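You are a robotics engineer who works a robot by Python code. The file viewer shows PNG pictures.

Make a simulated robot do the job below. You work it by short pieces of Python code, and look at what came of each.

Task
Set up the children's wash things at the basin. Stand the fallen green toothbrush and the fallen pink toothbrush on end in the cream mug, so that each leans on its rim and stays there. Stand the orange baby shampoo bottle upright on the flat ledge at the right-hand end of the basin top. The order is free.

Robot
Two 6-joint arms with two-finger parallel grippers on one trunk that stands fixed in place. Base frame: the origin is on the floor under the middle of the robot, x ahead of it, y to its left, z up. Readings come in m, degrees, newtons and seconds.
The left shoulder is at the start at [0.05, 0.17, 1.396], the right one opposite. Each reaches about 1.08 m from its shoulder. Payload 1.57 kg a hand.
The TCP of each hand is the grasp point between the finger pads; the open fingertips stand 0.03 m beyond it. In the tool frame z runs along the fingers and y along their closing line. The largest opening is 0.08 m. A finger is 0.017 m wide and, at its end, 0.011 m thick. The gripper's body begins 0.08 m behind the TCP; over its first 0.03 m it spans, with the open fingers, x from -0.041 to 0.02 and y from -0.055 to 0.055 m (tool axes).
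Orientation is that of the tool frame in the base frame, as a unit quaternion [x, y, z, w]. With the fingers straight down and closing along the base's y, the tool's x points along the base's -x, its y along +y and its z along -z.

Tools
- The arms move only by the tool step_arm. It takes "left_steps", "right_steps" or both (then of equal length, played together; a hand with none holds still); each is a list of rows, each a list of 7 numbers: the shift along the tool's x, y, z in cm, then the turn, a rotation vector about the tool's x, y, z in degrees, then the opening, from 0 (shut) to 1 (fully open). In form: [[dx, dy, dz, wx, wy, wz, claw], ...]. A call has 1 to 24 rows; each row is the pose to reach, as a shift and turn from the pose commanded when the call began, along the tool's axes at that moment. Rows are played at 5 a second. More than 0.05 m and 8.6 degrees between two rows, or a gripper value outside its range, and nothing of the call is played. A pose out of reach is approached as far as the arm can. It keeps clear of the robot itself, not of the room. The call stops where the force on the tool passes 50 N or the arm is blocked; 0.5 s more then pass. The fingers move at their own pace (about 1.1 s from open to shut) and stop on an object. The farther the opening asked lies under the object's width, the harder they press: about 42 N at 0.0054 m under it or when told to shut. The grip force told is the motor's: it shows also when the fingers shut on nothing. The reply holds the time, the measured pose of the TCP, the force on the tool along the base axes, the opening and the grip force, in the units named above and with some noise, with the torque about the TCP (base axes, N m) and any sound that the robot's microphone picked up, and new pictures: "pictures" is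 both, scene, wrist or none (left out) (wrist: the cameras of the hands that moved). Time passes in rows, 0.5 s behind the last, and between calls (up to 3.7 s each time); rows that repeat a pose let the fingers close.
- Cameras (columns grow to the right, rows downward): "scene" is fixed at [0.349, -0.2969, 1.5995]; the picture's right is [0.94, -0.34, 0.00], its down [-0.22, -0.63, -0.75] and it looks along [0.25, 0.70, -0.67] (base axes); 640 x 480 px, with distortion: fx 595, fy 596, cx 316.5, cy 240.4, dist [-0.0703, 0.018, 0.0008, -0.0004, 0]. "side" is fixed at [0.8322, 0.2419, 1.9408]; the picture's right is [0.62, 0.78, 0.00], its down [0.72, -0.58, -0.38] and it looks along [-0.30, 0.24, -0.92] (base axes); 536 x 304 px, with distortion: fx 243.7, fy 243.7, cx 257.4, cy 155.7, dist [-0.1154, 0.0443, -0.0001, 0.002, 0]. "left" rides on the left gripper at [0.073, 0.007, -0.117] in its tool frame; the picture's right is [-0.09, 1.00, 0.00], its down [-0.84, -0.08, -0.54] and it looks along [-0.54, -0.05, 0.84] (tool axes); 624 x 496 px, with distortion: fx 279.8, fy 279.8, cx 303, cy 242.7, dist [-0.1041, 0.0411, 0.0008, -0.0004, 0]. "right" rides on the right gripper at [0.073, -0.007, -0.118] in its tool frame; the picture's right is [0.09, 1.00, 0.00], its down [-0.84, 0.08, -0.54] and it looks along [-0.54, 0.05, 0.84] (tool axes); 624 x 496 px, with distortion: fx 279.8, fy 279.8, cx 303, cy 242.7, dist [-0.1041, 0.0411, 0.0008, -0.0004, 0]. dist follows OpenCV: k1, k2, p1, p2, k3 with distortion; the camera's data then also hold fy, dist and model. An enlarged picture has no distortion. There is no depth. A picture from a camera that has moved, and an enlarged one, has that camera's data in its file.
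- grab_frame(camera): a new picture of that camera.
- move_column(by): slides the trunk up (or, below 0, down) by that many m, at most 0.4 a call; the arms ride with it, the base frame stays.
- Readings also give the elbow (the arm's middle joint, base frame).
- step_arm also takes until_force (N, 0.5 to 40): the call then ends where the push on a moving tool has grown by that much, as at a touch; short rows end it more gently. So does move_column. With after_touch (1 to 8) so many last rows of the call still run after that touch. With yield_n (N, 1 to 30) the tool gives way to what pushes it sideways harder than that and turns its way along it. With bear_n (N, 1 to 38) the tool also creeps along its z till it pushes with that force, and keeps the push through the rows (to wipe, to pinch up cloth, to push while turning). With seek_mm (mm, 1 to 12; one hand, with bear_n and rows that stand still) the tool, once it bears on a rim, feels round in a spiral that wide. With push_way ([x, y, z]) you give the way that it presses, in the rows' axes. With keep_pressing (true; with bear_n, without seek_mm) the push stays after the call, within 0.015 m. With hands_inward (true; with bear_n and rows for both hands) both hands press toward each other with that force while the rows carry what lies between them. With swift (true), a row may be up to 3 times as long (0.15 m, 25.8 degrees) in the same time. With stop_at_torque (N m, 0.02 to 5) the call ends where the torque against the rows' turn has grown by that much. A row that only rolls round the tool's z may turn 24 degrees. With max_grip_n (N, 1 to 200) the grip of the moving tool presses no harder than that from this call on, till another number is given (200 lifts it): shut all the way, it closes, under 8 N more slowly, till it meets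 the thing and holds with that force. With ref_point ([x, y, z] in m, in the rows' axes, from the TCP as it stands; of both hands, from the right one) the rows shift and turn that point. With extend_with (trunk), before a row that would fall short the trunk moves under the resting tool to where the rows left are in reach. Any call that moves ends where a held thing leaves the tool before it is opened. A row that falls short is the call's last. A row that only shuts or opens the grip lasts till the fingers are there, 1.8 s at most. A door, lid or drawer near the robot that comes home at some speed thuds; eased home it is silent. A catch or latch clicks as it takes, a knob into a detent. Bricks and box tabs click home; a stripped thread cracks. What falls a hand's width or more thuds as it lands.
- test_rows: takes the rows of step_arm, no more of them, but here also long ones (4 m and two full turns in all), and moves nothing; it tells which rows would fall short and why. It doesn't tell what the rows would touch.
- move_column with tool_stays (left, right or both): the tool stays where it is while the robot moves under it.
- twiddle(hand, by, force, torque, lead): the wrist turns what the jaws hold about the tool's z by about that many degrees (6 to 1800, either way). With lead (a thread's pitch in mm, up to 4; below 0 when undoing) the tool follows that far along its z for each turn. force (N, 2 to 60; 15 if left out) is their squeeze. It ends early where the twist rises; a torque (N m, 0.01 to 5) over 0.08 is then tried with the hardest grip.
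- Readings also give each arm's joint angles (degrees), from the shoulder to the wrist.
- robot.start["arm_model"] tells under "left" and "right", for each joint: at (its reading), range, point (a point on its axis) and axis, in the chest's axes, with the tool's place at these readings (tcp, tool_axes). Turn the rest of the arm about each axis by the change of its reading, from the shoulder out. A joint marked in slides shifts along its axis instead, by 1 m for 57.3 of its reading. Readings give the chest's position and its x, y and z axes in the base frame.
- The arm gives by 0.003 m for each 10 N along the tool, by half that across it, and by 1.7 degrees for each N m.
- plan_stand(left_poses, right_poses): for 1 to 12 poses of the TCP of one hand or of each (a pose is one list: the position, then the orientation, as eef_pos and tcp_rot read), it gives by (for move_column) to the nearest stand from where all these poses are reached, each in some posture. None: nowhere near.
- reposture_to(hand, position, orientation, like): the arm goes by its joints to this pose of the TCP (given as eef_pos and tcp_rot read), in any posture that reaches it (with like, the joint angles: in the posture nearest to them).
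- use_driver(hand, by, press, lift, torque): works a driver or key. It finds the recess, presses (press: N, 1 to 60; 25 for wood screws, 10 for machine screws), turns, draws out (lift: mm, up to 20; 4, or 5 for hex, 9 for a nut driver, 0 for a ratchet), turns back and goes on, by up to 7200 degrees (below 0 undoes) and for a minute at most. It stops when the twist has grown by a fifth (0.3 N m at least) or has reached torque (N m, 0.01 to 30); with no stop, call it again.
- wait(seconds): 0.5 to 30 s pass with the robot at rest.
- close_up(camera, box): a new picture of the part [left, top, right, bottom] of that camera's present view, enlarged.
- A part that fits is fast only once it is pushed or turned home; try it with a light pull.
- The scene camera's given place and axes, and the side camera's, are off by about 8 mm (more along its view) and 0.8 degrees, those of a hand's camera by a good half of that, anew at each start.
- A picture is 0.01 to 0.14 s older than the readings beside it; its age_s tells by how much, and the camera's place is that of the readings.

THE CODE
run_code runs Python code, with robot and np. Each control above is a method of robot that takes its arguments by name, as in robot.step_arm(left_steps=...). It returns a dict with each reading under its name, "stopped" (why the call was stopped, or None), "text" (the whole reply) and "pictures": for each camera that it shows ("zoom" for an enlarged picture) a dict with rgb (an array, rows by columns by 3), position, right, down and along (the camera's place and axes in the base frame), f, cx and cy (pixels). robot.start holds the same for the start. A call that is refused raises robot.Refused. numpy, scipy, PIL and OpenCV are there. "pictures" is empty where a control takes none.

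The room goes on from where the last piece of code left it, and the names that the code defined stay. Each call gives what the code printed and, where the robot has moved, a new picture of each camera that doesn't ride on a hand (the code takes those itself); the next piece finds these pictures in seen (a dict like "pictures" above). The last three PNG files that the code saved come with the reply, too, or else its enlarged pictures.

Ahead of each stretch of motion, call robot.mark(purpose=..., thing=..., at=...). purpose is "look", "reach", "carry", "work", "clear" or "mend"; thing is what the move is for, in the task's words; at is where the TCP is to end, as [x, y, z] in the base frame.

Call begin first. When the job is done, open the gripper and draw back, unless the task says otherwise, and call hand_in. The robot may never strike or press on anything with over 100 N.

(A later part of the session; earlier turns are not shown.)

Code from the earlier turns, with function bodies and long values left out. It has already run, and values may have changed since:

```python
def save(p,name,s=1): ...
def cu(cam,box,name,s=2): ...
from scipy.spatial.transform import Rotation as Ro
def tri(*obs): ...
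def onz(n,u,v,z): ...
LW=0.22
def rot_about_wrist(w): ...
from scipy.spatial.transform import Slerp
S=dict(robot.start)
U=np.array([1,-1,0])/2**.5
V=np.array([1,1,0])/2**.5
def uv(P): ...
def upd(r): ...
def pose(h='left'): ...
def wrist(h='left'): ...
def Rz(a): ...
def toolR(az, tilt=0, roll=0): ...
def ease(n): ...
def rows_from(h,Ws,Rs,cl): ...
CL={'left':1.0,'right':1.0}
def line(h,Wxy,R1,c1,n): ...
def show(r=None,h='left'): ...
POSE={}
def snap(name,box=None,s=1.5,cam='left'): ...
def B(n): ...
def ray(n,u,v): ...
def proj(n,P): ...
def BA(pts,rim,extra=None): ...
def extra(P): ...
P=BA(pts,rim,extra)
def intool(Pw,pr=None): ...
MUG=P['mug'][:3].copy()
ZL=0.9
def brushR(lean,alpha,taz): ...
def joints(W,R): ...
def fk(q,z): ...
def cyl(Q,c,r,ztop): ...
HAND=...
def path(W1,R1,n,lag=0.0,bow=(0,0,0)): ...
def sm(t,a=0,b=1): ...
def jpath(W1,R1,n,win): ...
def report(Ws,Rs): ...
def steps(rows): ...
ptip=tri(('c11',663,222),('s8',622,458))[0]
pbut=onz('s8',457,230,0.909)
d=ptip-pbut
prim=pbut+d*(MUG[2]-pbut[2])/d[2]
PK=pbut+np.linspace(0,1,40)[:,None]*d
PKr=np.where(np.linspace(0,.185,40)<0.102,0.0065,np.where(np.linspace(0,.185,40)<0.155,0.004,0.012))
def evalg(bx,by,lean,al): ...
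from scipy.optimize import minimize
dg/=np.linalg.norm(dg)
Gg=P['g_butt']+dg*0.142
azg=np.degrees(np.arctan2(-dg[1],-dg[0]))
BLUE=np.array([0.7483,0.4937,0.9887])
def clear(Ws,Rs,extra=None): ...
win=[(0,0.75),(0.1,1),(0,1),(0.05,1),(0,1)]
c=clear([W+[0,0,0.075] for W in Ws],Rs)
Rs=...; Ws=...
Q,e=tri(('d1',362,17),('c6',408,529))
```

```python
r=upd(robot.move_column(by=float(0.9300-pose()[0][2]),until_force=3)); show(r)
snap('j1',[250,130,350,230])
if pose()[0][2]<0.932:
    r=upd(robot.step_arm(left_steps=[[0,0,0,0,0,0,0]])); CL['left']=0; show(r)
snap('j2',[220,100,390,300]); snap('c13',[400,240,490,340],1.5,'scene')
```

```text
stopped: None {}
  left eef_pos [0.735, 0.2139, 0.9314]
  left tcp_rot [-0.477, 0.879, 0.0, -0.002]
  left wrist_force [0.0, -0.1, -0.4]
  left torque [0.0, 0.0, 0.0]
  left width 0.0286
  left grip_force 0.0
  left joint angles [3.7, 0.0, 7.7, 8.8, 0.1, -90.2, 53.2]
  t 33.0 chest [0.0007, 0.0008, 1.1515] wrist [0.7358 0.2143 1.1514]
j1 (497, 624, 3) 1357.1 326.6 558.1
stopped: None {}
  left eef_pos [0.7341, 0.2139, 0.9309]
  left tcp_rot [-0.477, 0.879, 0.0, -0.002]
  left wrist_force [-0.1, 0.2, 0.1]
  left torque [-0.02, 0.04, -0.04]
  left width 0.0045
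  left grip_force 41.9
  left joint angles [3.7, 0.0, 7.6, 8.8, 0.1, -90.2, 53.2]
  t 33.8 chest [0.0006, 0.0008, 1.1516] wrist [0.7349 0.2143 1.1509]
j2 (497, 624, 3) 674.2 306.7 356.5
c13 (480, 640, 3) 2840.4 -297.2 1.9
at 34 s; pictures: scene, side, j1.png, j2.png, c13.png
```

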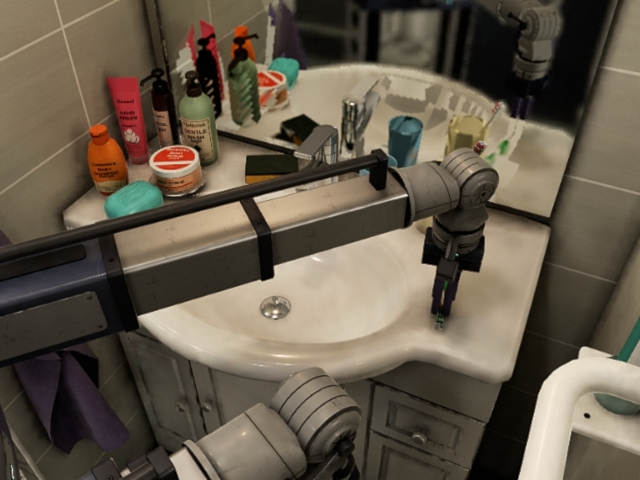

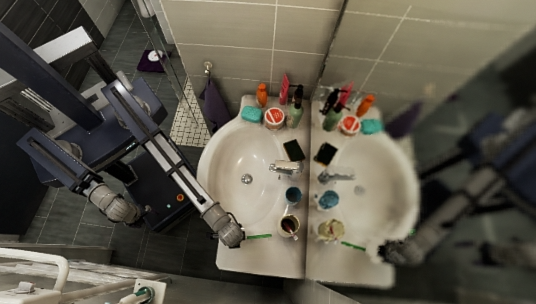

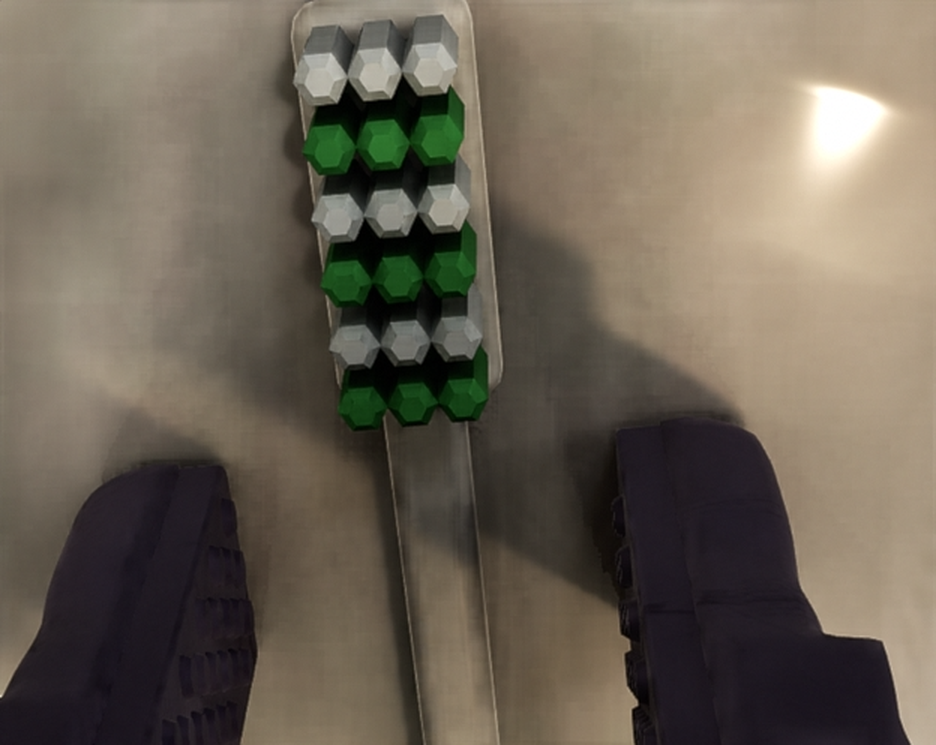

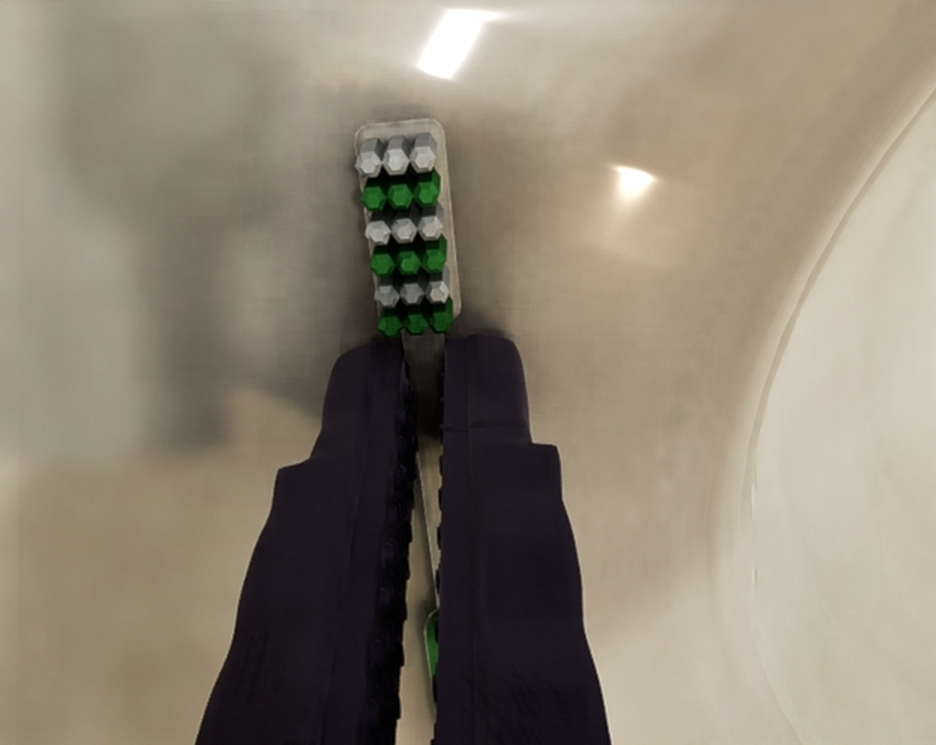

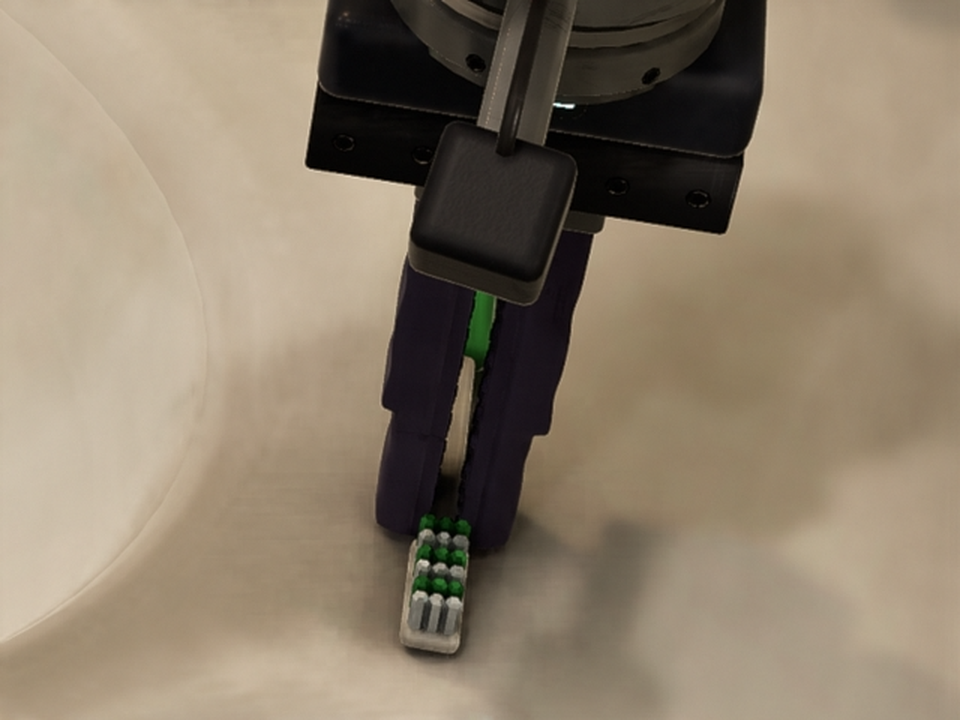

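```python
GB=np.array([-0.144,0,0.026]); BRG=np.array([[x,0,0.026] for x in np.linspace(0.043,-0.144,14)])
btg=np.r_[MUG[:2]+[0.0170,0.0120],0.909]; print(evalg(.017,.012,16,165))
def trap(t,a=0.22):
    v=1/(1-a); return np.where(t<a,v*t*t/(2*a),np.where(t>1-a,1-v*(1-t)**2/(2*a),v*(t-a/2)))
def jpath2(W1,R1,n,bias,z=None):
    W0=wrist(); q0=joints(W0,pose()[1]); q1=joints(W1,R1); t=np.arange(1,n+1)/n; s=0.1*t+0.9*trap(t)
    out=[fk(q0+(q1-q0)*x+np.array(bias)*4*x*(1-x),W0[2]) for x in s]
    return [o[0] for o in out],[o[1] for o in out]
for taz in (45,55,65,75):
    Rg=brushR(16,165,taz)*Rz(180); Wg=btg-Rg.apply(GB+[0,0,LW]); print(taz,Wg,joints(Wg,Rg),np.degrees((pose()[1].inv()*Rg).magnitude()),clear([Wg],[Rg]))
    for bias in ([0,0,0,0,0],[-2,-0.02,0,0,0]):
        Ws,Rs=jpath2(Wg,Rg,24,bias); print('   ',clear([W+[0,0,0.075] for W in Ws],Rs,BRG).min(0),steps(rows_from('left',Ws,Rs,[0]*24)))
```

```text
[0.0062 0.0057 0.0059]
45 [0.6335 0.2526 1.0125] [   8.0702    0.5887 -103.421   -37.6946  -65.4971] 178.7506553434402 [[0.0189 0.0584 0.0454 0.0743 0.0759 0.2675]]
    [0.0038 0.0837 0.0029 0.0755 0.0443 0.1758] (np.float64(2.3619349083175805), np.float64(10.900006444287946))
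    [0.0118 0.1014 0.0177 0.0755 0.0621 0.1756] (np.float64(2.1198268536110634), np.float64(10.832518266142177))
55 [0.6652 0.2243 1.0234] [  5.0472   0.617  -97.3006 -50.1824 -70.2985] 171.19468686865724 [[0.0177 0.0578 0.0462 0.0796 0.0738 0.2431]]
    [0.0089 0.0905 0.0101 0.0754 0.0556 0.1755] (np.float64(2.059227771624582), np.float64(10.305728797144056))
    [0.018  0.1104 0.0241 0.0754 0.0621 0.1753] (np.float64(1.9454070539756851), np.float64(10.233802703946601))
65 [0.7018 0.2022 1.0352] [  2.8269   0.652  -93.2226 -62.2105 -72.7458] 163.60313431153287 [[0.017  0.0579 0.0456 0.0858 0.0705 0.2211]]
    [0.0139 0.0961 0.0061 0.0753 0.0621 0.1752] (np.float64(1.8518333288099282), np.float64(9.6728519307851))
    [0.0222 0.1152 0.0156 0.0753 0.0621 0.175 ] (np.float64(1.8909449626985118), np.float64(9.598235120032657))
75 [0.742  0.1872 1.0474] [  1.4263   0.6916 -90.     -73.5737 -74.    ] 156.0380050360151 [[0.017  0.0586 0.0415 0.0928 0.0675 0.2021]]
    [0.0166 0.0994 0.0031 0.0751 0.0621 0.1749] (np.float64(1.7701950904103279), np.float64(9.04282707988227))
    [0.0249 0.1191 0.0114 0.0751 0.0621 0.1747] (np.float64(1.895596782465553), np.float64(8.964194367046087))
at 34 s; pictures: none, as the robot has not moved
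```

```python
Rg=brushR(16,165,68)*Rz(180); Wg=btg-Rg.apply(GB+[0,0,LW])
def spath(W1,R1,n,bow=(0,0),a=0.16):
    W0=wrist(); W1=np.r_[W1[:2],W0[2]]; t=np.arange(1,n+1)/n; s=np.clip(0.1*t+0.9*trap(t,a),0,1); sl=Slerp([0,1],Ro.concatenate([pose()[1],R1]))
    return [W0+(W1-W0)*x+4*x*(1-x)*np.r_[bow,0] for x in s],[sl(x) for x in s]
for lift in (0.075,0.11,0.14):
  for bow in ((0,0),(-.03,0),(-.05,0),(-.05,-.02),(-.07,-.02),(-.07,0)):
    Ws,Rs=spath(Wg,Rg,72,bow); print(lift,bow,clear([W+[0,0,lift] for W in Ws],Rs,BRG).min(0))
Ws,Rs=spath(Wg,Rg,24,(-.05,-.01)); print(steps(rows_from('left',Ws,Rs,[0]*24)))
for W,R in zip(Ws,Rs): print(joints(W,R),W+R.apply(GB+[0,0,LW]))
```

```text
0.075 (0, 0) [0.0194 0.0672 0.055  0.0751 0.0621 0.1745]
0.075 (-0.03, 0) [0.0282 0.0657 0.055  0.0751 0.0621 0.1747]
0.075 (-0.05, 0) [0.0291 0.069  0.055  0.0751 0.0621 0.1748]
0.075 (-0.05, -0.02) [0.0296 0.084  0.055  0.0751 0.0621 0.1747]
0.075 (-0.07, -0.02) [0.0296 0.0887 0.055  0.0751 0.0621 0.1748]
0.075 (-0.07, 0) [0.0294 0.0754 0.055  0.0751 0.0621 0.1749]
0.11 (0, 0) [0.0221 0.0899 0.0665 0.1101 0.0621 0.1745]
0.11 (-0.03, 0) [0.0282 0.0888 0.0666 0.1101 0.0621 0.1747]
0.11 (-0.05, 0) [0.0291 0.0913 0.0667 0.1101 0.0621 0.1748]
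0.11 (-0.05, -0.02) [0.0296 0.1055 0.0668 0.1101 0.0621 0.1747]
0.11 (-0.07, -0.02) [0.0296 0.1102 0.0669 0.1101 0.0621 0.1748]
0.11 (-0.07, 0) [0.0294 0.096  0.0668 0.1101 0.0621 0.1749]
0.14 (0, 0) [0.0394 0.1117 0.0703 0.1401 0.0621 0.1745]
0.14 (-0.03, 0) [0.0407 0.1104 0.0705 0.1401 0.0621 0.1747]
0.14 (-0.05, 0) [0.041  0.1118 0.0706 0.1401 0.0621 0.1748]
0.14 (-0.05, -0.02) [0.0412 0.1241 0.0707 0.1401 0.0621 0.1747]
0.14 (-0.07, -0.02) [0.0412 0.1263 0.0708 0.1401 0.0621 0.1748]
0.14 (-0.07, 0) [0.0411 0.1144 0.0707 0.1401 0.0621 0.1749]
(np.float64(2.754817171155669), np.float64(7.874331342447059))
[  3.6701   0.6835  -0.6554 -91.1118  52.1953] [0.8085 0.3355 0.9045]
[  3.5934   0.6788  -2.3392 -93.0201  49.8289] [0.8002 0.3375 0.905 ]
[  3.4778   0.672   -5.0835 -95.8171  46.0675] [0.7881 0.3409 0.9062]
[  3.327    0.6636  -9.0758 -99.285   40.7587] [0.7731 0.3461 0.9086]
[   3.1695    0.6552  -13.8289 -102.6304   34.6207] [0.7587 0.3524 0.9122]
[   3.0203    0.6479  -18.98   -105.4497   28.1234] [0.7464 0.3592 0.9168]
[   2.8805    0.6415  -24.4919 -107.6757   21.2899] [0.7363 0.3663 0.9222]
[   2.7509    0.6361  -30.2993 -109.2469   14.1732] [0.7285 0.3736 0.9284]
[   2.6324    0.6317  -36.3078 -110.1145    6.8558] [0.723  0.3808 0.9353]
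[   2.5258    0.6282  -42.4001 -110.2478   -0.5557] [0.7198 0.3879 0.9427]
[   2.4318    0.6257  -48.4476 -109.6392   -7.9435] [0.719  0.3946 0.9505]
[   2.3509    0.6241  -54.3252 -108.3046  -15.1936] [0.7205 0.4008 0.9586]
[   2.2837    0.6235  -59.9253 -106.2814  -22.2104] [0.7243 0.4064 0.9667]
[   2.2304    0.6239  -65.1673 -103.6231  -28.9258] [0.7302 0.4113 0.9748]
[   2.1913    0.6252  -69.9992 -100.3931  -35.3029] [0.7382 0.4153 0.9827]
[  2.1665   0.6275 -74.3953 -96.6587 -41.3333] [0.7481 0.4184 0.9902]
[  2.156    0.6308 -78.3497 -92.4864 -47.0318] [0.7598 0.4205 0.9972]
[  2.1595   0.635  -81.8689 -87.9389 -52.431 ] [0.7732 0.4215 1.0036]
[  2.1768   0.6401 -84.9652 -83.0737 -57.5755] [0.788  0.4215 1.0092]
[  2.2075   0.6463 -87.6505 -77.9425 -62.5196] [0.8041 0.4205 1.014 ]
[  2.2469   0.6527 -89.7551 -73.049  -66.925 ] [0.8199 0.4186 1.0175]
[  2.2829   0.658  -91.0985 -69.3118 -70.1561] [0.8321 0.4167 1.0196]
[  2.3092   0.6617 -91.8686 -66.8431 -72.2501] [0.8402 0.4153 1.0206]
[  2.3222   0.6635 -92.1962 -65.6936 -73.2181] [0.844  0.4146 1.0211]
at 34 s; pictures: none, as the robot has not moved
```

```python
def jpath3(W1,R1,n,bias,a=0.14):
    W0=wrist(); q0=joints(W0,pose()[1]); q1=joints(W1,R1); g=lambda x:fk(q0+(q1-q0)*x+np.array(bias)*4*x*(1-x),W0[2])
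    xs=np.linspace(0,1,101); F=[g(x) for x in xs]; L=np.r_[0,np.cumsum([(F[i][1].inv()*F[i+1][1]).magnitude() for i in range(100)])]
    t=np.arange(1,n+1)/n; s=np.interp(0.1*t+0.9*trap(t,a),L/L[-1],xs); out=[g(x) for x in s]
    return [o[0] for o in out],[o[1] for o in out]
bias=[-1,-0.06,-3,-19,-2]
Ws,Rs=jpath3(Wg,Rg,72,bias); c=clear([W+[0,0,0.075] for W in Ws],Rs,BRG).min(0); print(c,min(joints(W,R)[3] for W,R in zip(Ws,Rs)))
Ws,Rs=jpath3(Wg,Rg,24,bias); rows=rows_from('left',Ws,Rs,[0]*24); st=steps(rows); t=robot.test_rows(left_steps=rows)['text']; print(st,t)
if c.min()>0.025 and st[1]<8.5 and t.startswith('every'):
    robot.mark(purpose='carry',thing='green toothbrush',at=[float(x) for x in Wg+Rg.apply([0,0,LW])])
    r=upd(robot.move_column(by=0.075)); show(r)
    if r['stopped'] is None and S['left_width']>0.003:
        Ws,Rs=jpath3(Wg,Rg,24,bias)
        r=upd(robot.step_arm(left_steps=rows_from('left',Ws,Rs,[0]*24))); show(r)
    snap('k2',[220,100,390,300]); snap('c14',[370,0,530,220],1.5,'scene'); snap('s9',[255,195,325,255],2,'side')
```

```text
[0.0238 0.0974 0.055  0.0749 0.0621 0.1747] -98.92652140929769
(np.float64(2.4331726869891903), np.float64(7.80876911082683)) every row is in reach
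at 34 s; pictures: scene, side
```

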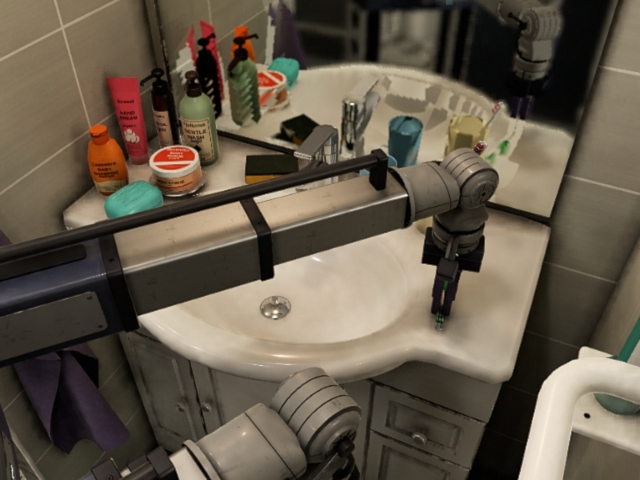

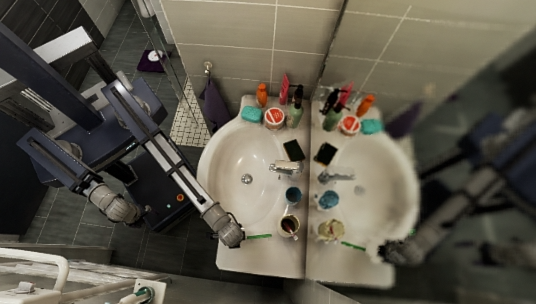

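```python
bias=[-1,-0.075,-3,-20,-2]
Ws,Rs=jpath3(Wg,Rg,72,bias); c=clear([W+[0,0,0.075] for W in Ws],Rs,BRG).min(0); print(c)
Ws,Rs=jpath3(Wg,Rg,24,bias); rows=rows_from('left',Ws,Rs,[0]*24); st=steps(rows); t=robot.test_rows(left_steps=rows)['text']; print(st,t)
if c.min()>0.025 and st[1]<8.5 and t.startswith('every'):
    robot.mark(purpose='carry',thing='green toothbrush',at=[float(x) for x in Wg+Rg.apply([0,0,LW])])
    r=upd(robot.move_column(by=0.075)); show(r)
    if r['stopped'] is None and S['left_width']>0.003:
        Ws,Rs=jpath3(Wg,Rg,24,bias)
        r=upd(robot.step_arm(left_steps=rows_from('left',Ws,Rs,[0]*24))); show(r)
    snap('k2',[220,100,390,300]); snap('c14',[370,0,530,220],1.5,'scene'); snap('s9',[255,195,325,255],2,'side')
```

```text
[0.027  0.0945 0.055  0.0749 0.0621 0.1748]
(np.float64(2.638003562706004), np.float64(7.795174957480428)) every row is in reach
stopped: the held thing left the tool; the commanded pose is now the measured one {}
  left eef_pos [0.7355, 0.2141, 1.0048]
  left tcp_rot [-0.477, 0.879, 0.0, -0.002]
  left wrist_force [0.4, -0.7, -0.2]
  left torque [0.01, -0.01, 0.01]
  left width 0.0
  left grip_force 29.0
  left joint angles [3.7, 0.0, 7.7, 8.8, 0.1, -90.2, 53.3]
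  t 35.7 chest [0.0004, 0.0007, 1.2256] wrist [0.7363 0.2145 1.2248]
k2 (497, 624, 3) 674.2 306.7 356.5
c14 (480, 640, 3) 1270.2 29.9 523.4
s9 (306, 536, 3) 1194.6 104.3 -193.2
at 36 s; pictures: scene, side, k2.png, c14.png, s9.png
```

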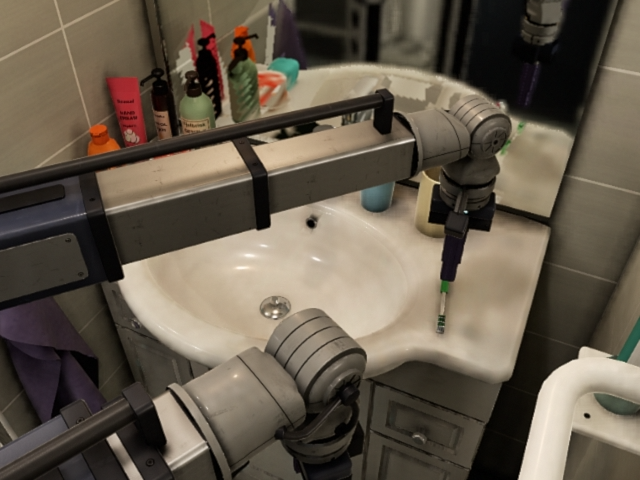

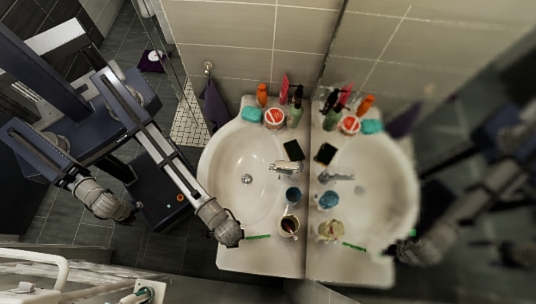

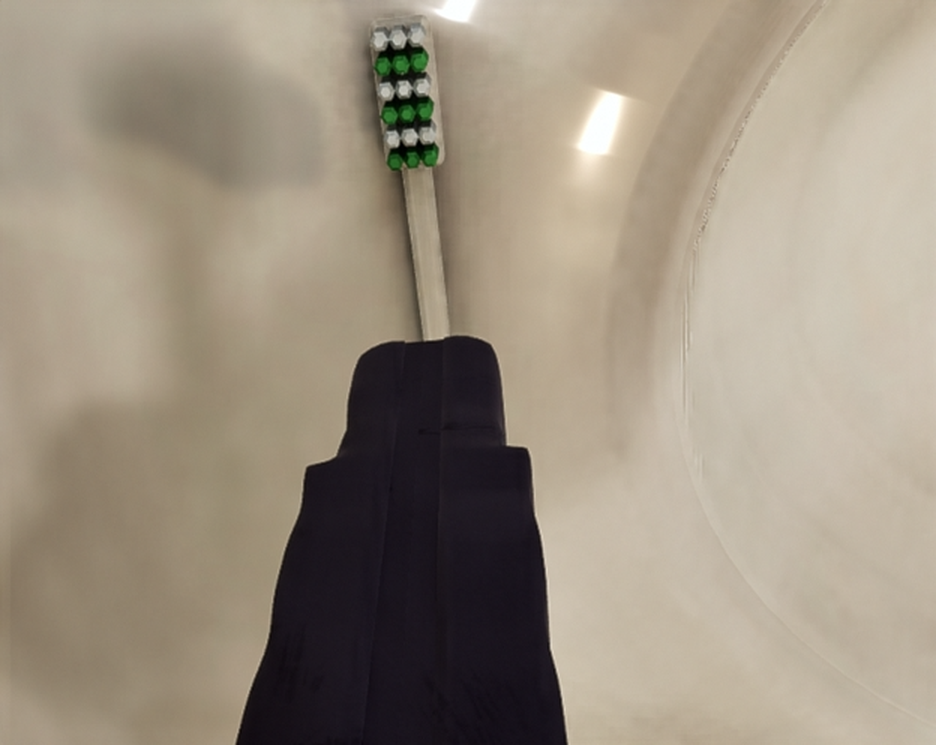

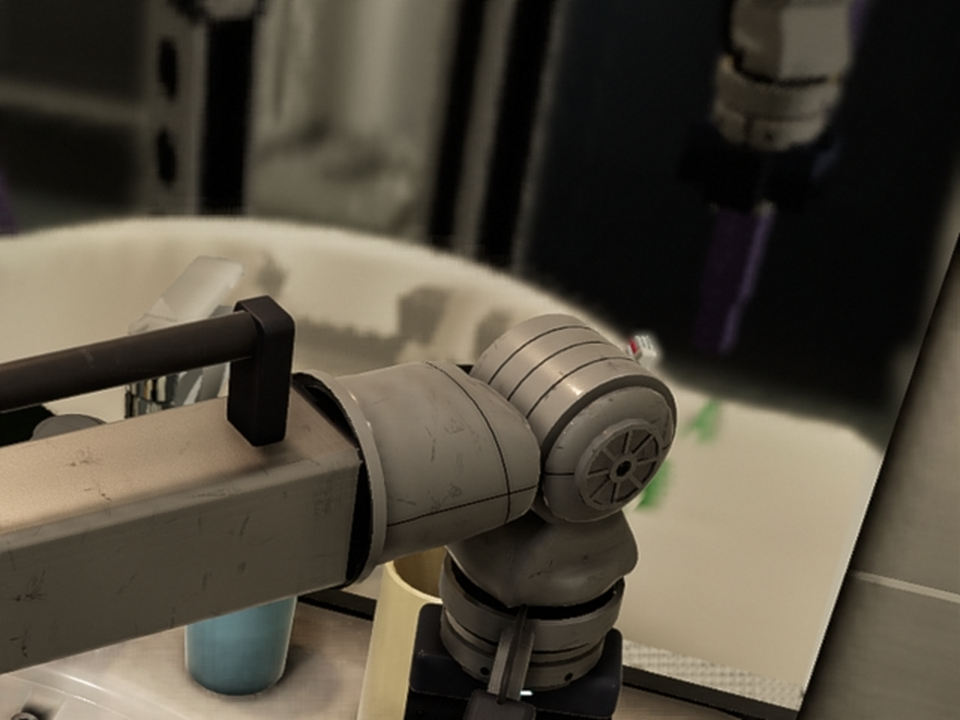

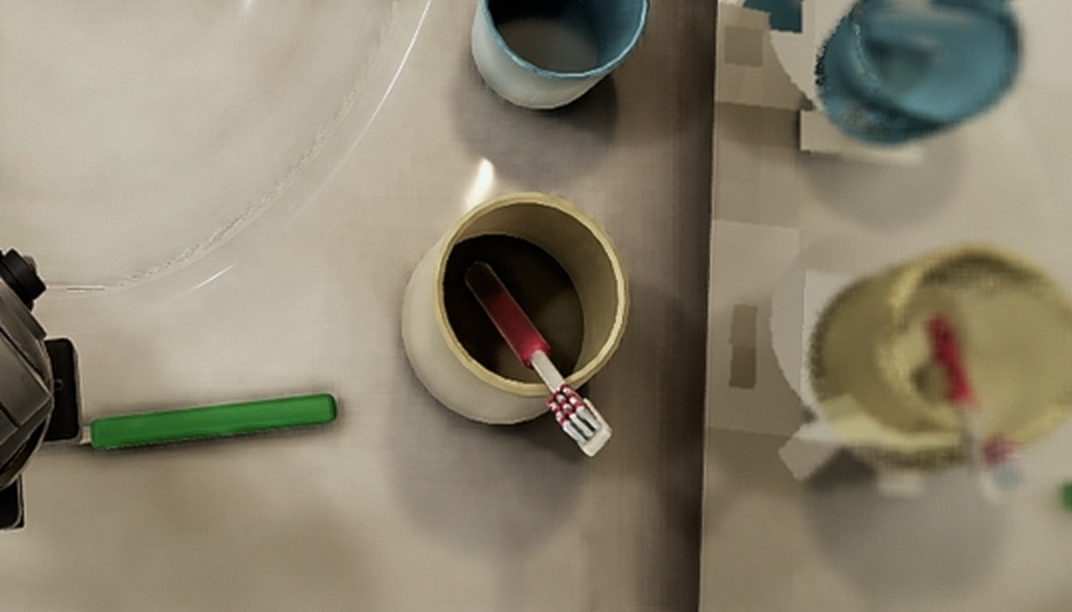

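```python
snap('c15',[400,250,490,350],1.5,'scene'); snap('k3',[260,85,350,200])
Q,e=tri(('j2',399,121),('c13',430,650)); print('head tip while gripped',Q,intool(Q,POSE['j2']),e)
Q,e=tri(('j2',416,326),('c13',444,521)); print('bristle while gripped',Q,intool(Q,POSE['j2']),e)
print(onz('s9',336,408,0.905),onz('s9',91,435,0.905))
```

```text
c15 (480, 640, 3) 2838.0 -296.9 -45.9
k3 (497, 624, 3) 1152.9 303.2 672.8
head tip while gripped [0.713  0.181  0.9022] [ 0.039  -0.0003  0.0288] [0.0006 0.0006]
bristle while gripped [0.7255 0.201  0.9162] [0.0154 0.0001 0.0148] [0.0011 0.0011]
[0.8111 0.3285 0.905 ] [0.7563 0.2436 0.905 ]
at 36 s; pictures: c15.png, k3.png
```

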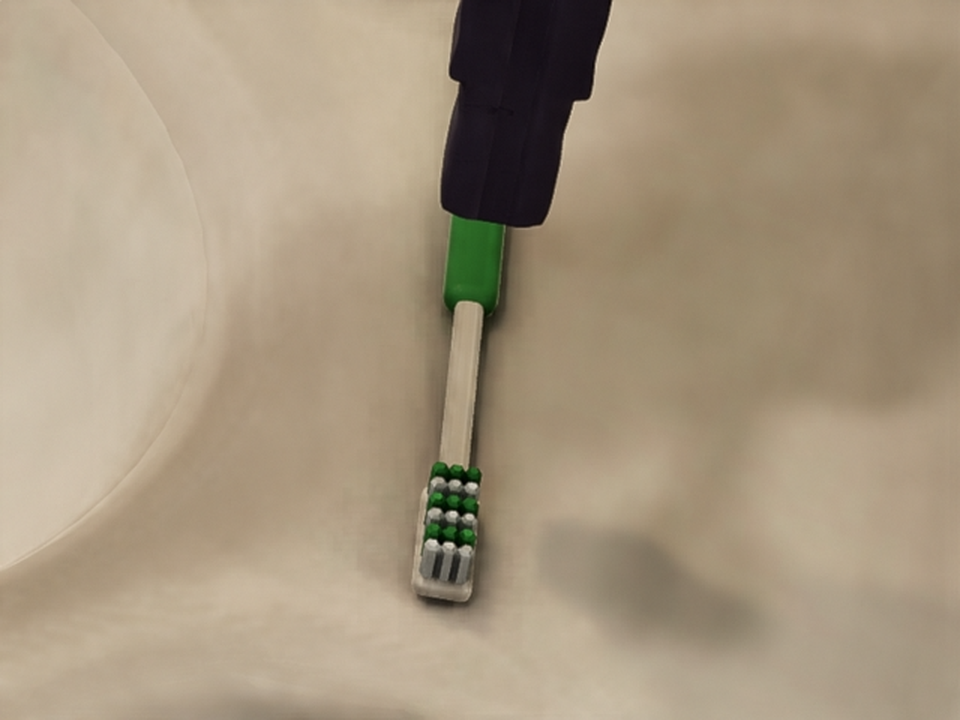

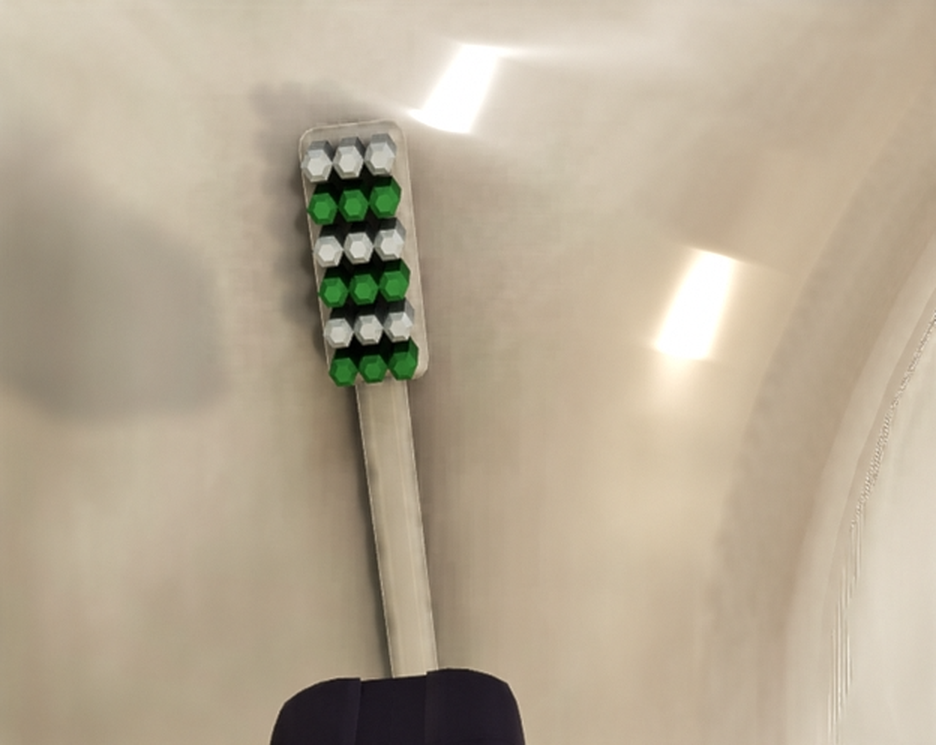

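```python
ht,e=tri(('k3',350,124),('c15',442,597)); print(ht,e)
nk=onz('c15',468,303,0.9059); print(nk)
dg=ht-onz('s9',336,408,0.905); dg[2]=0; print(np.linalg.norm(dg)); dg/=np.linalg.norm(dg)
Gg=nk+dg*0.039; azg=np.degrees(np.arctan2(-dg[1],-dg[0])); print(Gg,azg,intool(Gg))
robot.mark(purpose='mend',thing='green toothbrush',at=[float(Gg[0]),float(Gg[1]),0.929])
r=upd(robot.step_arm(left_steps=line('left',Gg[:2],toolR(azg),0.28,2))); CL['left']=0.28; show(r)
r=upd(robot.move_column(by=float(0.936-pose()[0][2]))); show(r)
r=upd(robot.move_column(by=float(0.925-pose()[0][2]),until_force=3)); show(r)
snap('m1',[250,130,350,230]); snap('c16',[410,275,470,340],1.5,'scene')
```

```text
[0.7113 0.1746 0.9042] [0.0001 0.0001]
[0.7558 0.2449 0.9059]
0.18345176466600058
[0.7346 0.2121 0.9059] 57.05216102987758 [ 0.0018 -0.0005  0.0989]
stopped: None {}
  left eef_pos [0.7343, 0.2136, 1.0054]
  left tcp_rot [-0.476, 0.88, 0.0, -0.002]
  left wrist_force [0.0, -0.5, -0.9]
  left torque [0.01, -0.01, -0.01]
  left width 0.0217
  left grip_force 0.0
  left joint angles [3.6, 0.0, 7.6, 8.7, 0.1, -90.2, 53.4]
  t 36.6 chest [0.0004, 0.0007, 1.2256] wrist [0.7351 0.214  1.2254]
stopped: None {}
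  left eef_pos [0.7337, 0.2125, 0.9353]
  left tcp_rot [-0.476, 0.88, 0.0, -0.002]
  left wrist_force [0.4, -0.5, 0.5]
  left torque [0.01, 0.0, -0.01]
  left width 0.0217
  left grip_force 0.1
  left joint angles [3.5, 0.0, 7.6, 8.7, 0.1, -90.2, 53.4]
  t 38.0 chest [0.0001, 0.0004, 1.156] wrist [0.7345 0.2129 1.1553]
stopped: the force on the tool changed by as much as was asked; the commanded pose is now the measured one {}
  left eef_pos [0.734, 0.2121, 0.9299]
  left tcp_rot [-0.476, 0.88, -0.001, -0.002]
  left wrist_force [1.5, -0.1, 3.0]
  left torque [0.01, -0.04, 0.01]
  left width 0.0217
  left grip_force 0.2
  left joint angles [3.6, 0.0, 7.6, 8.7, 0.1, -90.1, 53.4]
  t 39.3 chest [0.0007, 0.0001, 1.151] wrist [0.7346 0.2129 1.1499]
m1 (497, 624, 3) 1357.1 326.6 558.1
c16 (480, 640, 3) 4364.8 -590.7 -254.0
at 39 s; pictures: scene, side, m1.png, c16.png
```

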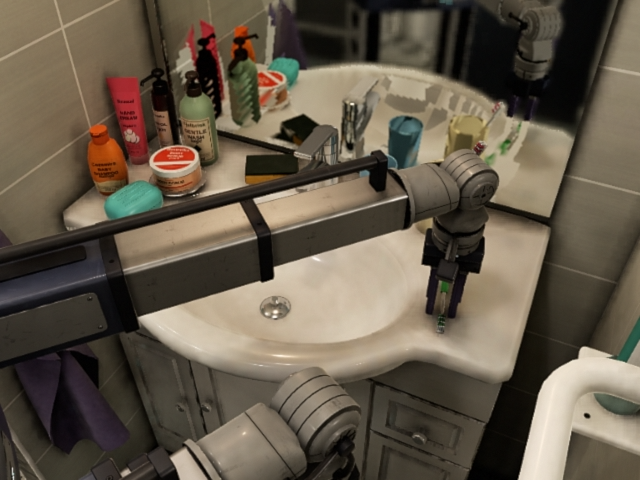

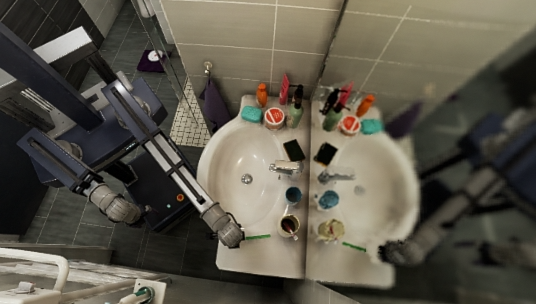

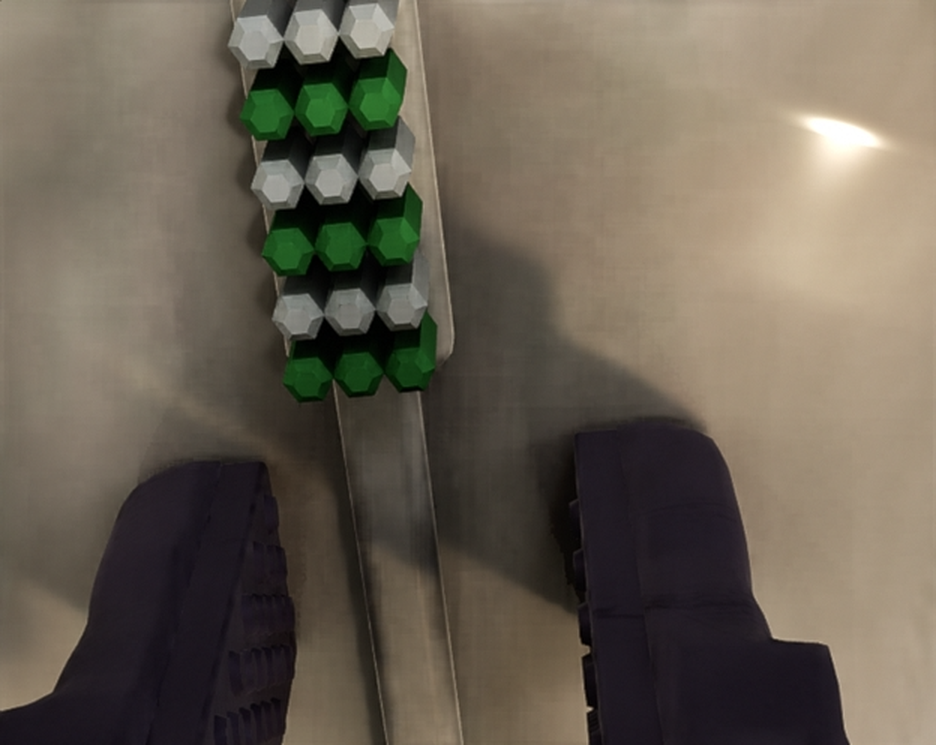

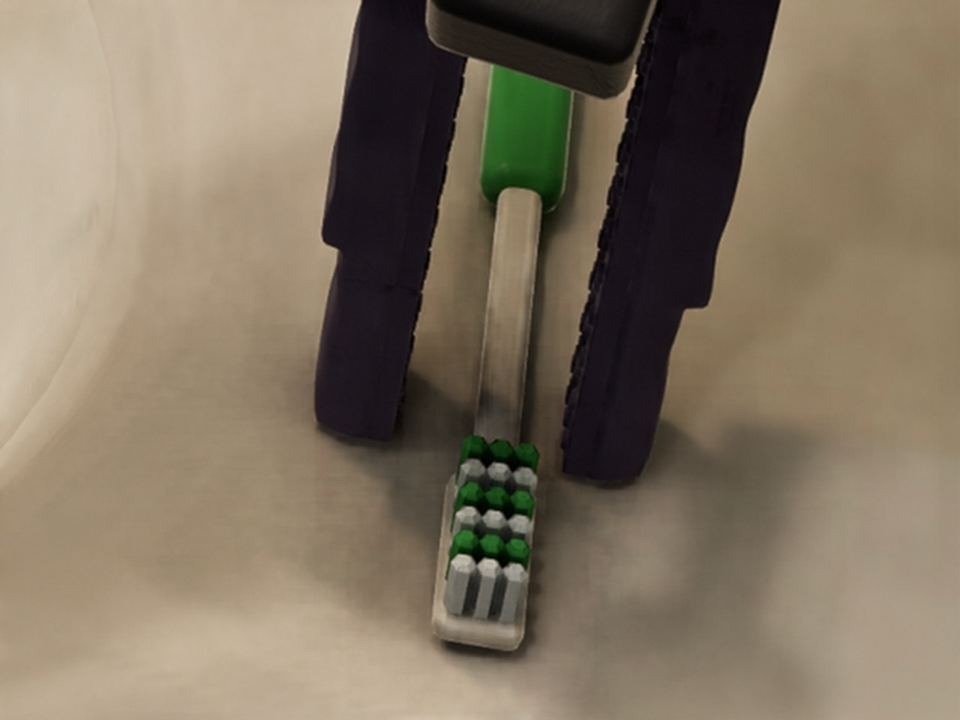

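```python
print('pink bristle',tri(('b1',416,638),('c6',504,214)))
Q,e=tri(('m1',359,373),('c16',500,451)); print('green bristle',Q,intool(Q),e)
Q,e=tri(('m1',311,37),('c16',488,570)); print('green bristle end',Q,intool(Q),e)
print('pink bristle row4',tri(('b1',423,706),('c6',523,159)))
print('green bristle row4',tri(('m1',331,180),('c16',493,521)))
def wid(n,a,b,zt):
    p,R=POSE[n]; out=[]
    for u,v in (a,b):
        o,d=ray(n,u,v); o=R.inv().apply(o-p); d=R.inv().apply(d); out.append(o+d*(zt-o[2])/d[2])
    return np.linalg.norm(out[0]-out[1]),out
print(wid('d1',(382,500),(463,493),0.026),wid('m1',(351,500),(431,493),0.026),wid('j1',(396,500),(477,493),0.026))
snap('rr0',None,1.5,'right')
```

```text
pink bristle (array([0.911 , 0.2752, 0.915 ]), array([0.0002, 0.0002]))
green bristle [0.7239 0.194  0.9171] [ 0.0206 -0.0014  0.0129] [0.0005 0.0005]
green bristle end [0.7125 0.1764 0.9167] [ 0.0416 -0.0016  0.0134] [0.0006 0.0006]
pink bristle row4 (array([0.921 , 0.2848, 0.9141]), array([0.0001, 0.0001]))
green bristle row4 (array([0.7171, 0.1835, 0.917 ]), array([0.0006, 0.0006]))
(np.float64(0.006055820360352716), [array([ 0.0069, -0.0021,  0.026 ]), array([0.0069, 0.0039, 0.026 ])]) (np.float64(0.0060405470431823555), [array([ 0.006, -0.005,  0.026]), array([0.006, 0.001, 0.026])]) (np.float64(0.006042053511950532), [array([ 0.0044, -0.0011,  0.026 ]), array([0.0044, 0.0049, 0.026 ])])
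at 39 s; pictures: rr0.png
```

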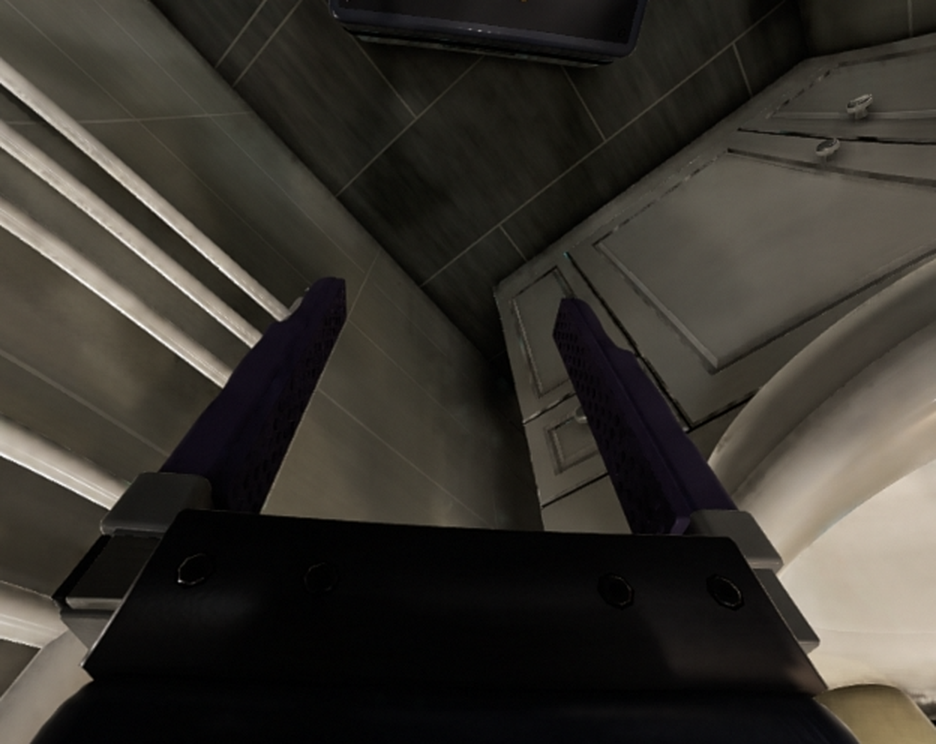

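```python
r=upd(robot.step_arm(left_steps=[[0,0,0,0,0,0,0]])); CL['left']=0; show(r)
snap('n1',[220,100,390,300])
robot.mark(purpose='carry',thing='green toothbrush',at=[float(x) for x in Wg+Rg.apply([0,0,LW])])
r=upd(robot.move_column(by=0.07)); show(r)
snap('n2',[220,100,390,300]); snap('c17',[400,200,500,340],1.5,'scene')
```

```text
stopped: None {}
  left eef_pos [0.7343, 0.2123, 0.9299]
  left tcp_rot [-0.476, 0.88, -0.001, -0.002]
  left wrist_force [0.9, -1.4, 3.0]
  left torque [0.01, -0.08, 0.01]
  left width 0.0046
  left grip_force 42.2
  left joint angles [3.6, 0.0, 7.6, 8.7, 0.1, -90.1, 53.3]
  t 40.2 chest [0.0009, 0.0001, 1.1511] wrist [0.7349 0.2131 1.1499]
n1 (497, 624, 3) 674.2 306.7 356.5
stopped: None {}
  left eef_pos [0.734, 0.2114, 0.9997]
  left tcp_rot [-0.476, 0.88, 0.0, -0.002]
  left wrist_force [-0.2, 0.7, -1.1]
  left torque [0.02, 0.02, -0.03]
  left width 0.0046
  left grip_force 42.5
  left joint angles [3.5, 0.0, 7.6, 8.7, 0.1, -90.1, 53.4]
  t 41.6 chest [0.0002, -0.0008, 1.2204] wrist [0.7348 0.2118 1.2197]
n2 (497, 624, 3) 674.2 306.7 356.5
c17 (480, 640, 3) 2027.2 -137.9 138.5
at 42 s; pictures: scene, side, n1.png, n2.png, c17.png
```

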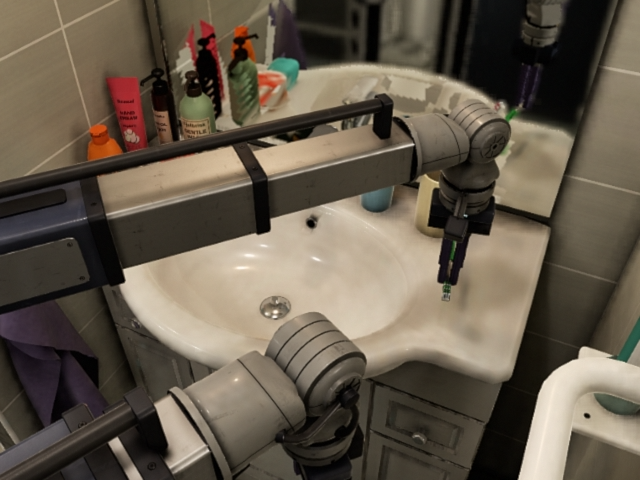

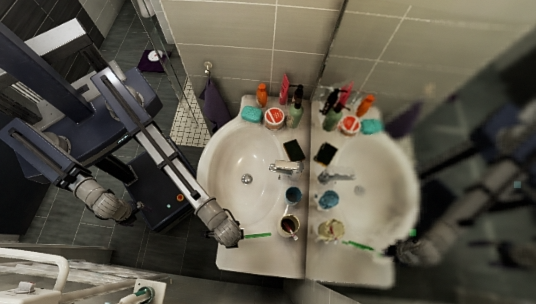

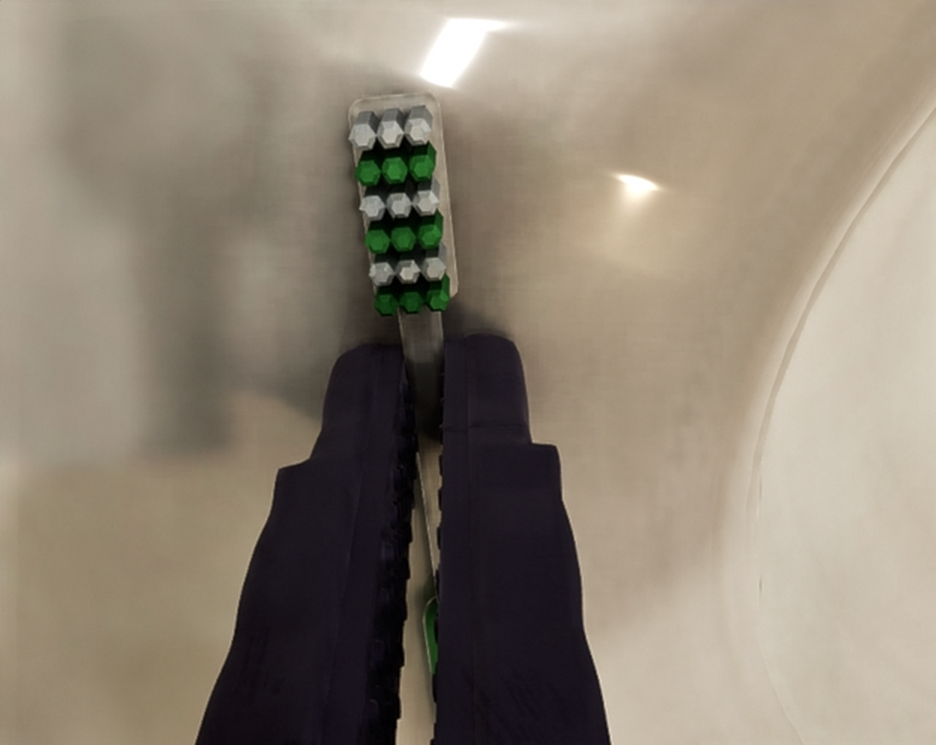

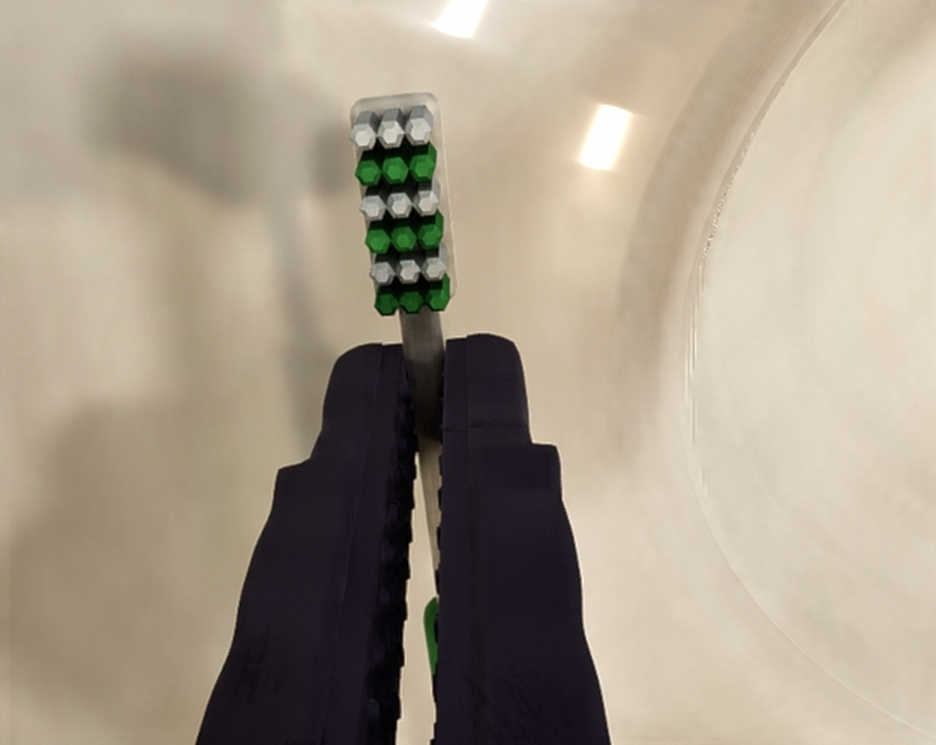

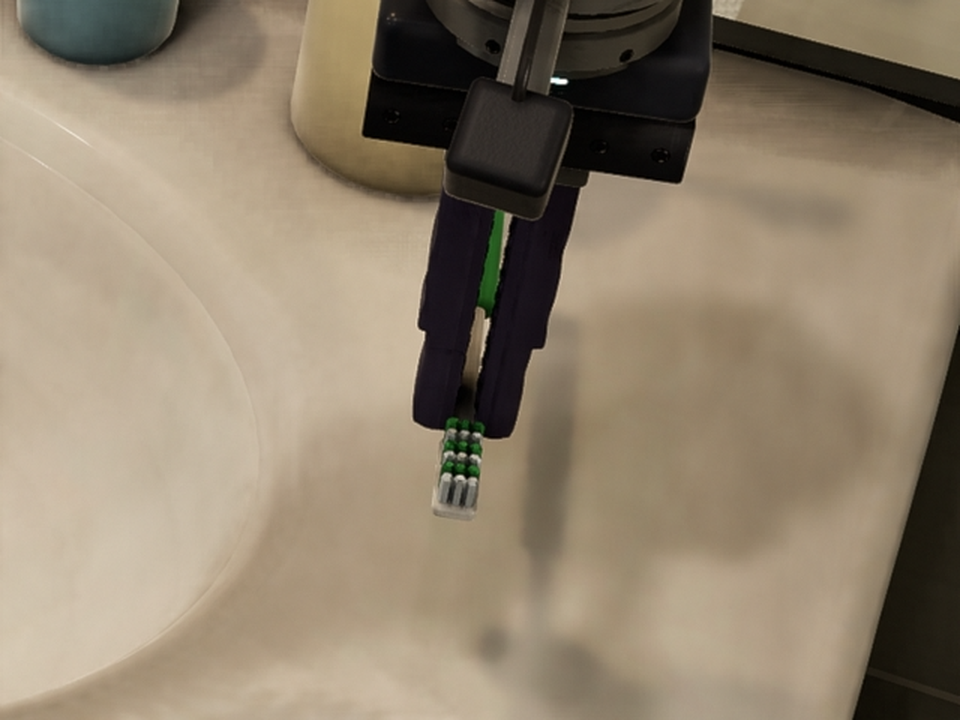

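```python
GB=np.array([-0.140,0,0.0255]); BRG=np.array([[x,0,0.0255] for x in np.linspace(0.045,-0.140,14)])
Wg=btg-Rg.apply(GB+[0,0,LW])
Ws,Rs=jpath3(Wg,Rg,24,bias); c=clear(Ws,Rs,BRG).min(0); print(c)
r=upd(robot.step_arm(left_steps=rows_from('left',Ws,Rs,[0]*24))); show(r)
p,R=pose(); print('butt',p+R.apply(GB)-MUG)
snap('o2',[220,100,390,300]); snap('c18',[370,0,530,220],1.5,'scene'); snap('s10',[255,195,325,255],2,'side')
for q in (GB,GB+[0.1,0,0],GB+[0.184,0,0]):
    Q=p+R.apply(q); print(Q,proj('c18',Q),proj('s10',Q))
```

```text
[0.0329 0.0929 0.0541 0.0688 0.0621 0.1761]
stopped: None {}
  left eef_pos [0.7975, 0.4007, 1.2279]
  left tcp_rot [0.517, 0.464, 0.647, -0.316]
  left wrist_force [-0.4, -0.7, -0.5]
  left torque [0.02, 0.02, -0.03]
  left width 0.0046
  left grip_force 42.2
  left joint angles [2.3, 0.0, 7.1, 8.1, -92.2, -65.7, -73.1]
  t 46.9 chest [0.0001, -0.0008, 1.2205] wrist [0.7149 0.1969 1.22  ]
butt [0.0174 0.0118 0.0785]
o2 (497, 624, 3) 674.2 306.7 356.5
c18 (480, 640, 3) 1270.2 29.9 523.4
s10 (306, 536, 3) 1194.6 104.3 -193.2
[0.8444 0.4144 1.0942] [498.5779 415.9691] [618.6899 280.9124]
[0.8177 0.4215 1.1904] [472.7132 238.468 ] [627.0364 158.6382]
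[0.7953 0.4274 1.2711] [447.8214  67.6431] [635.5689  33.6393]
at 47 s; pictures: scene, side, o2.png, c18.png, s10.png
```

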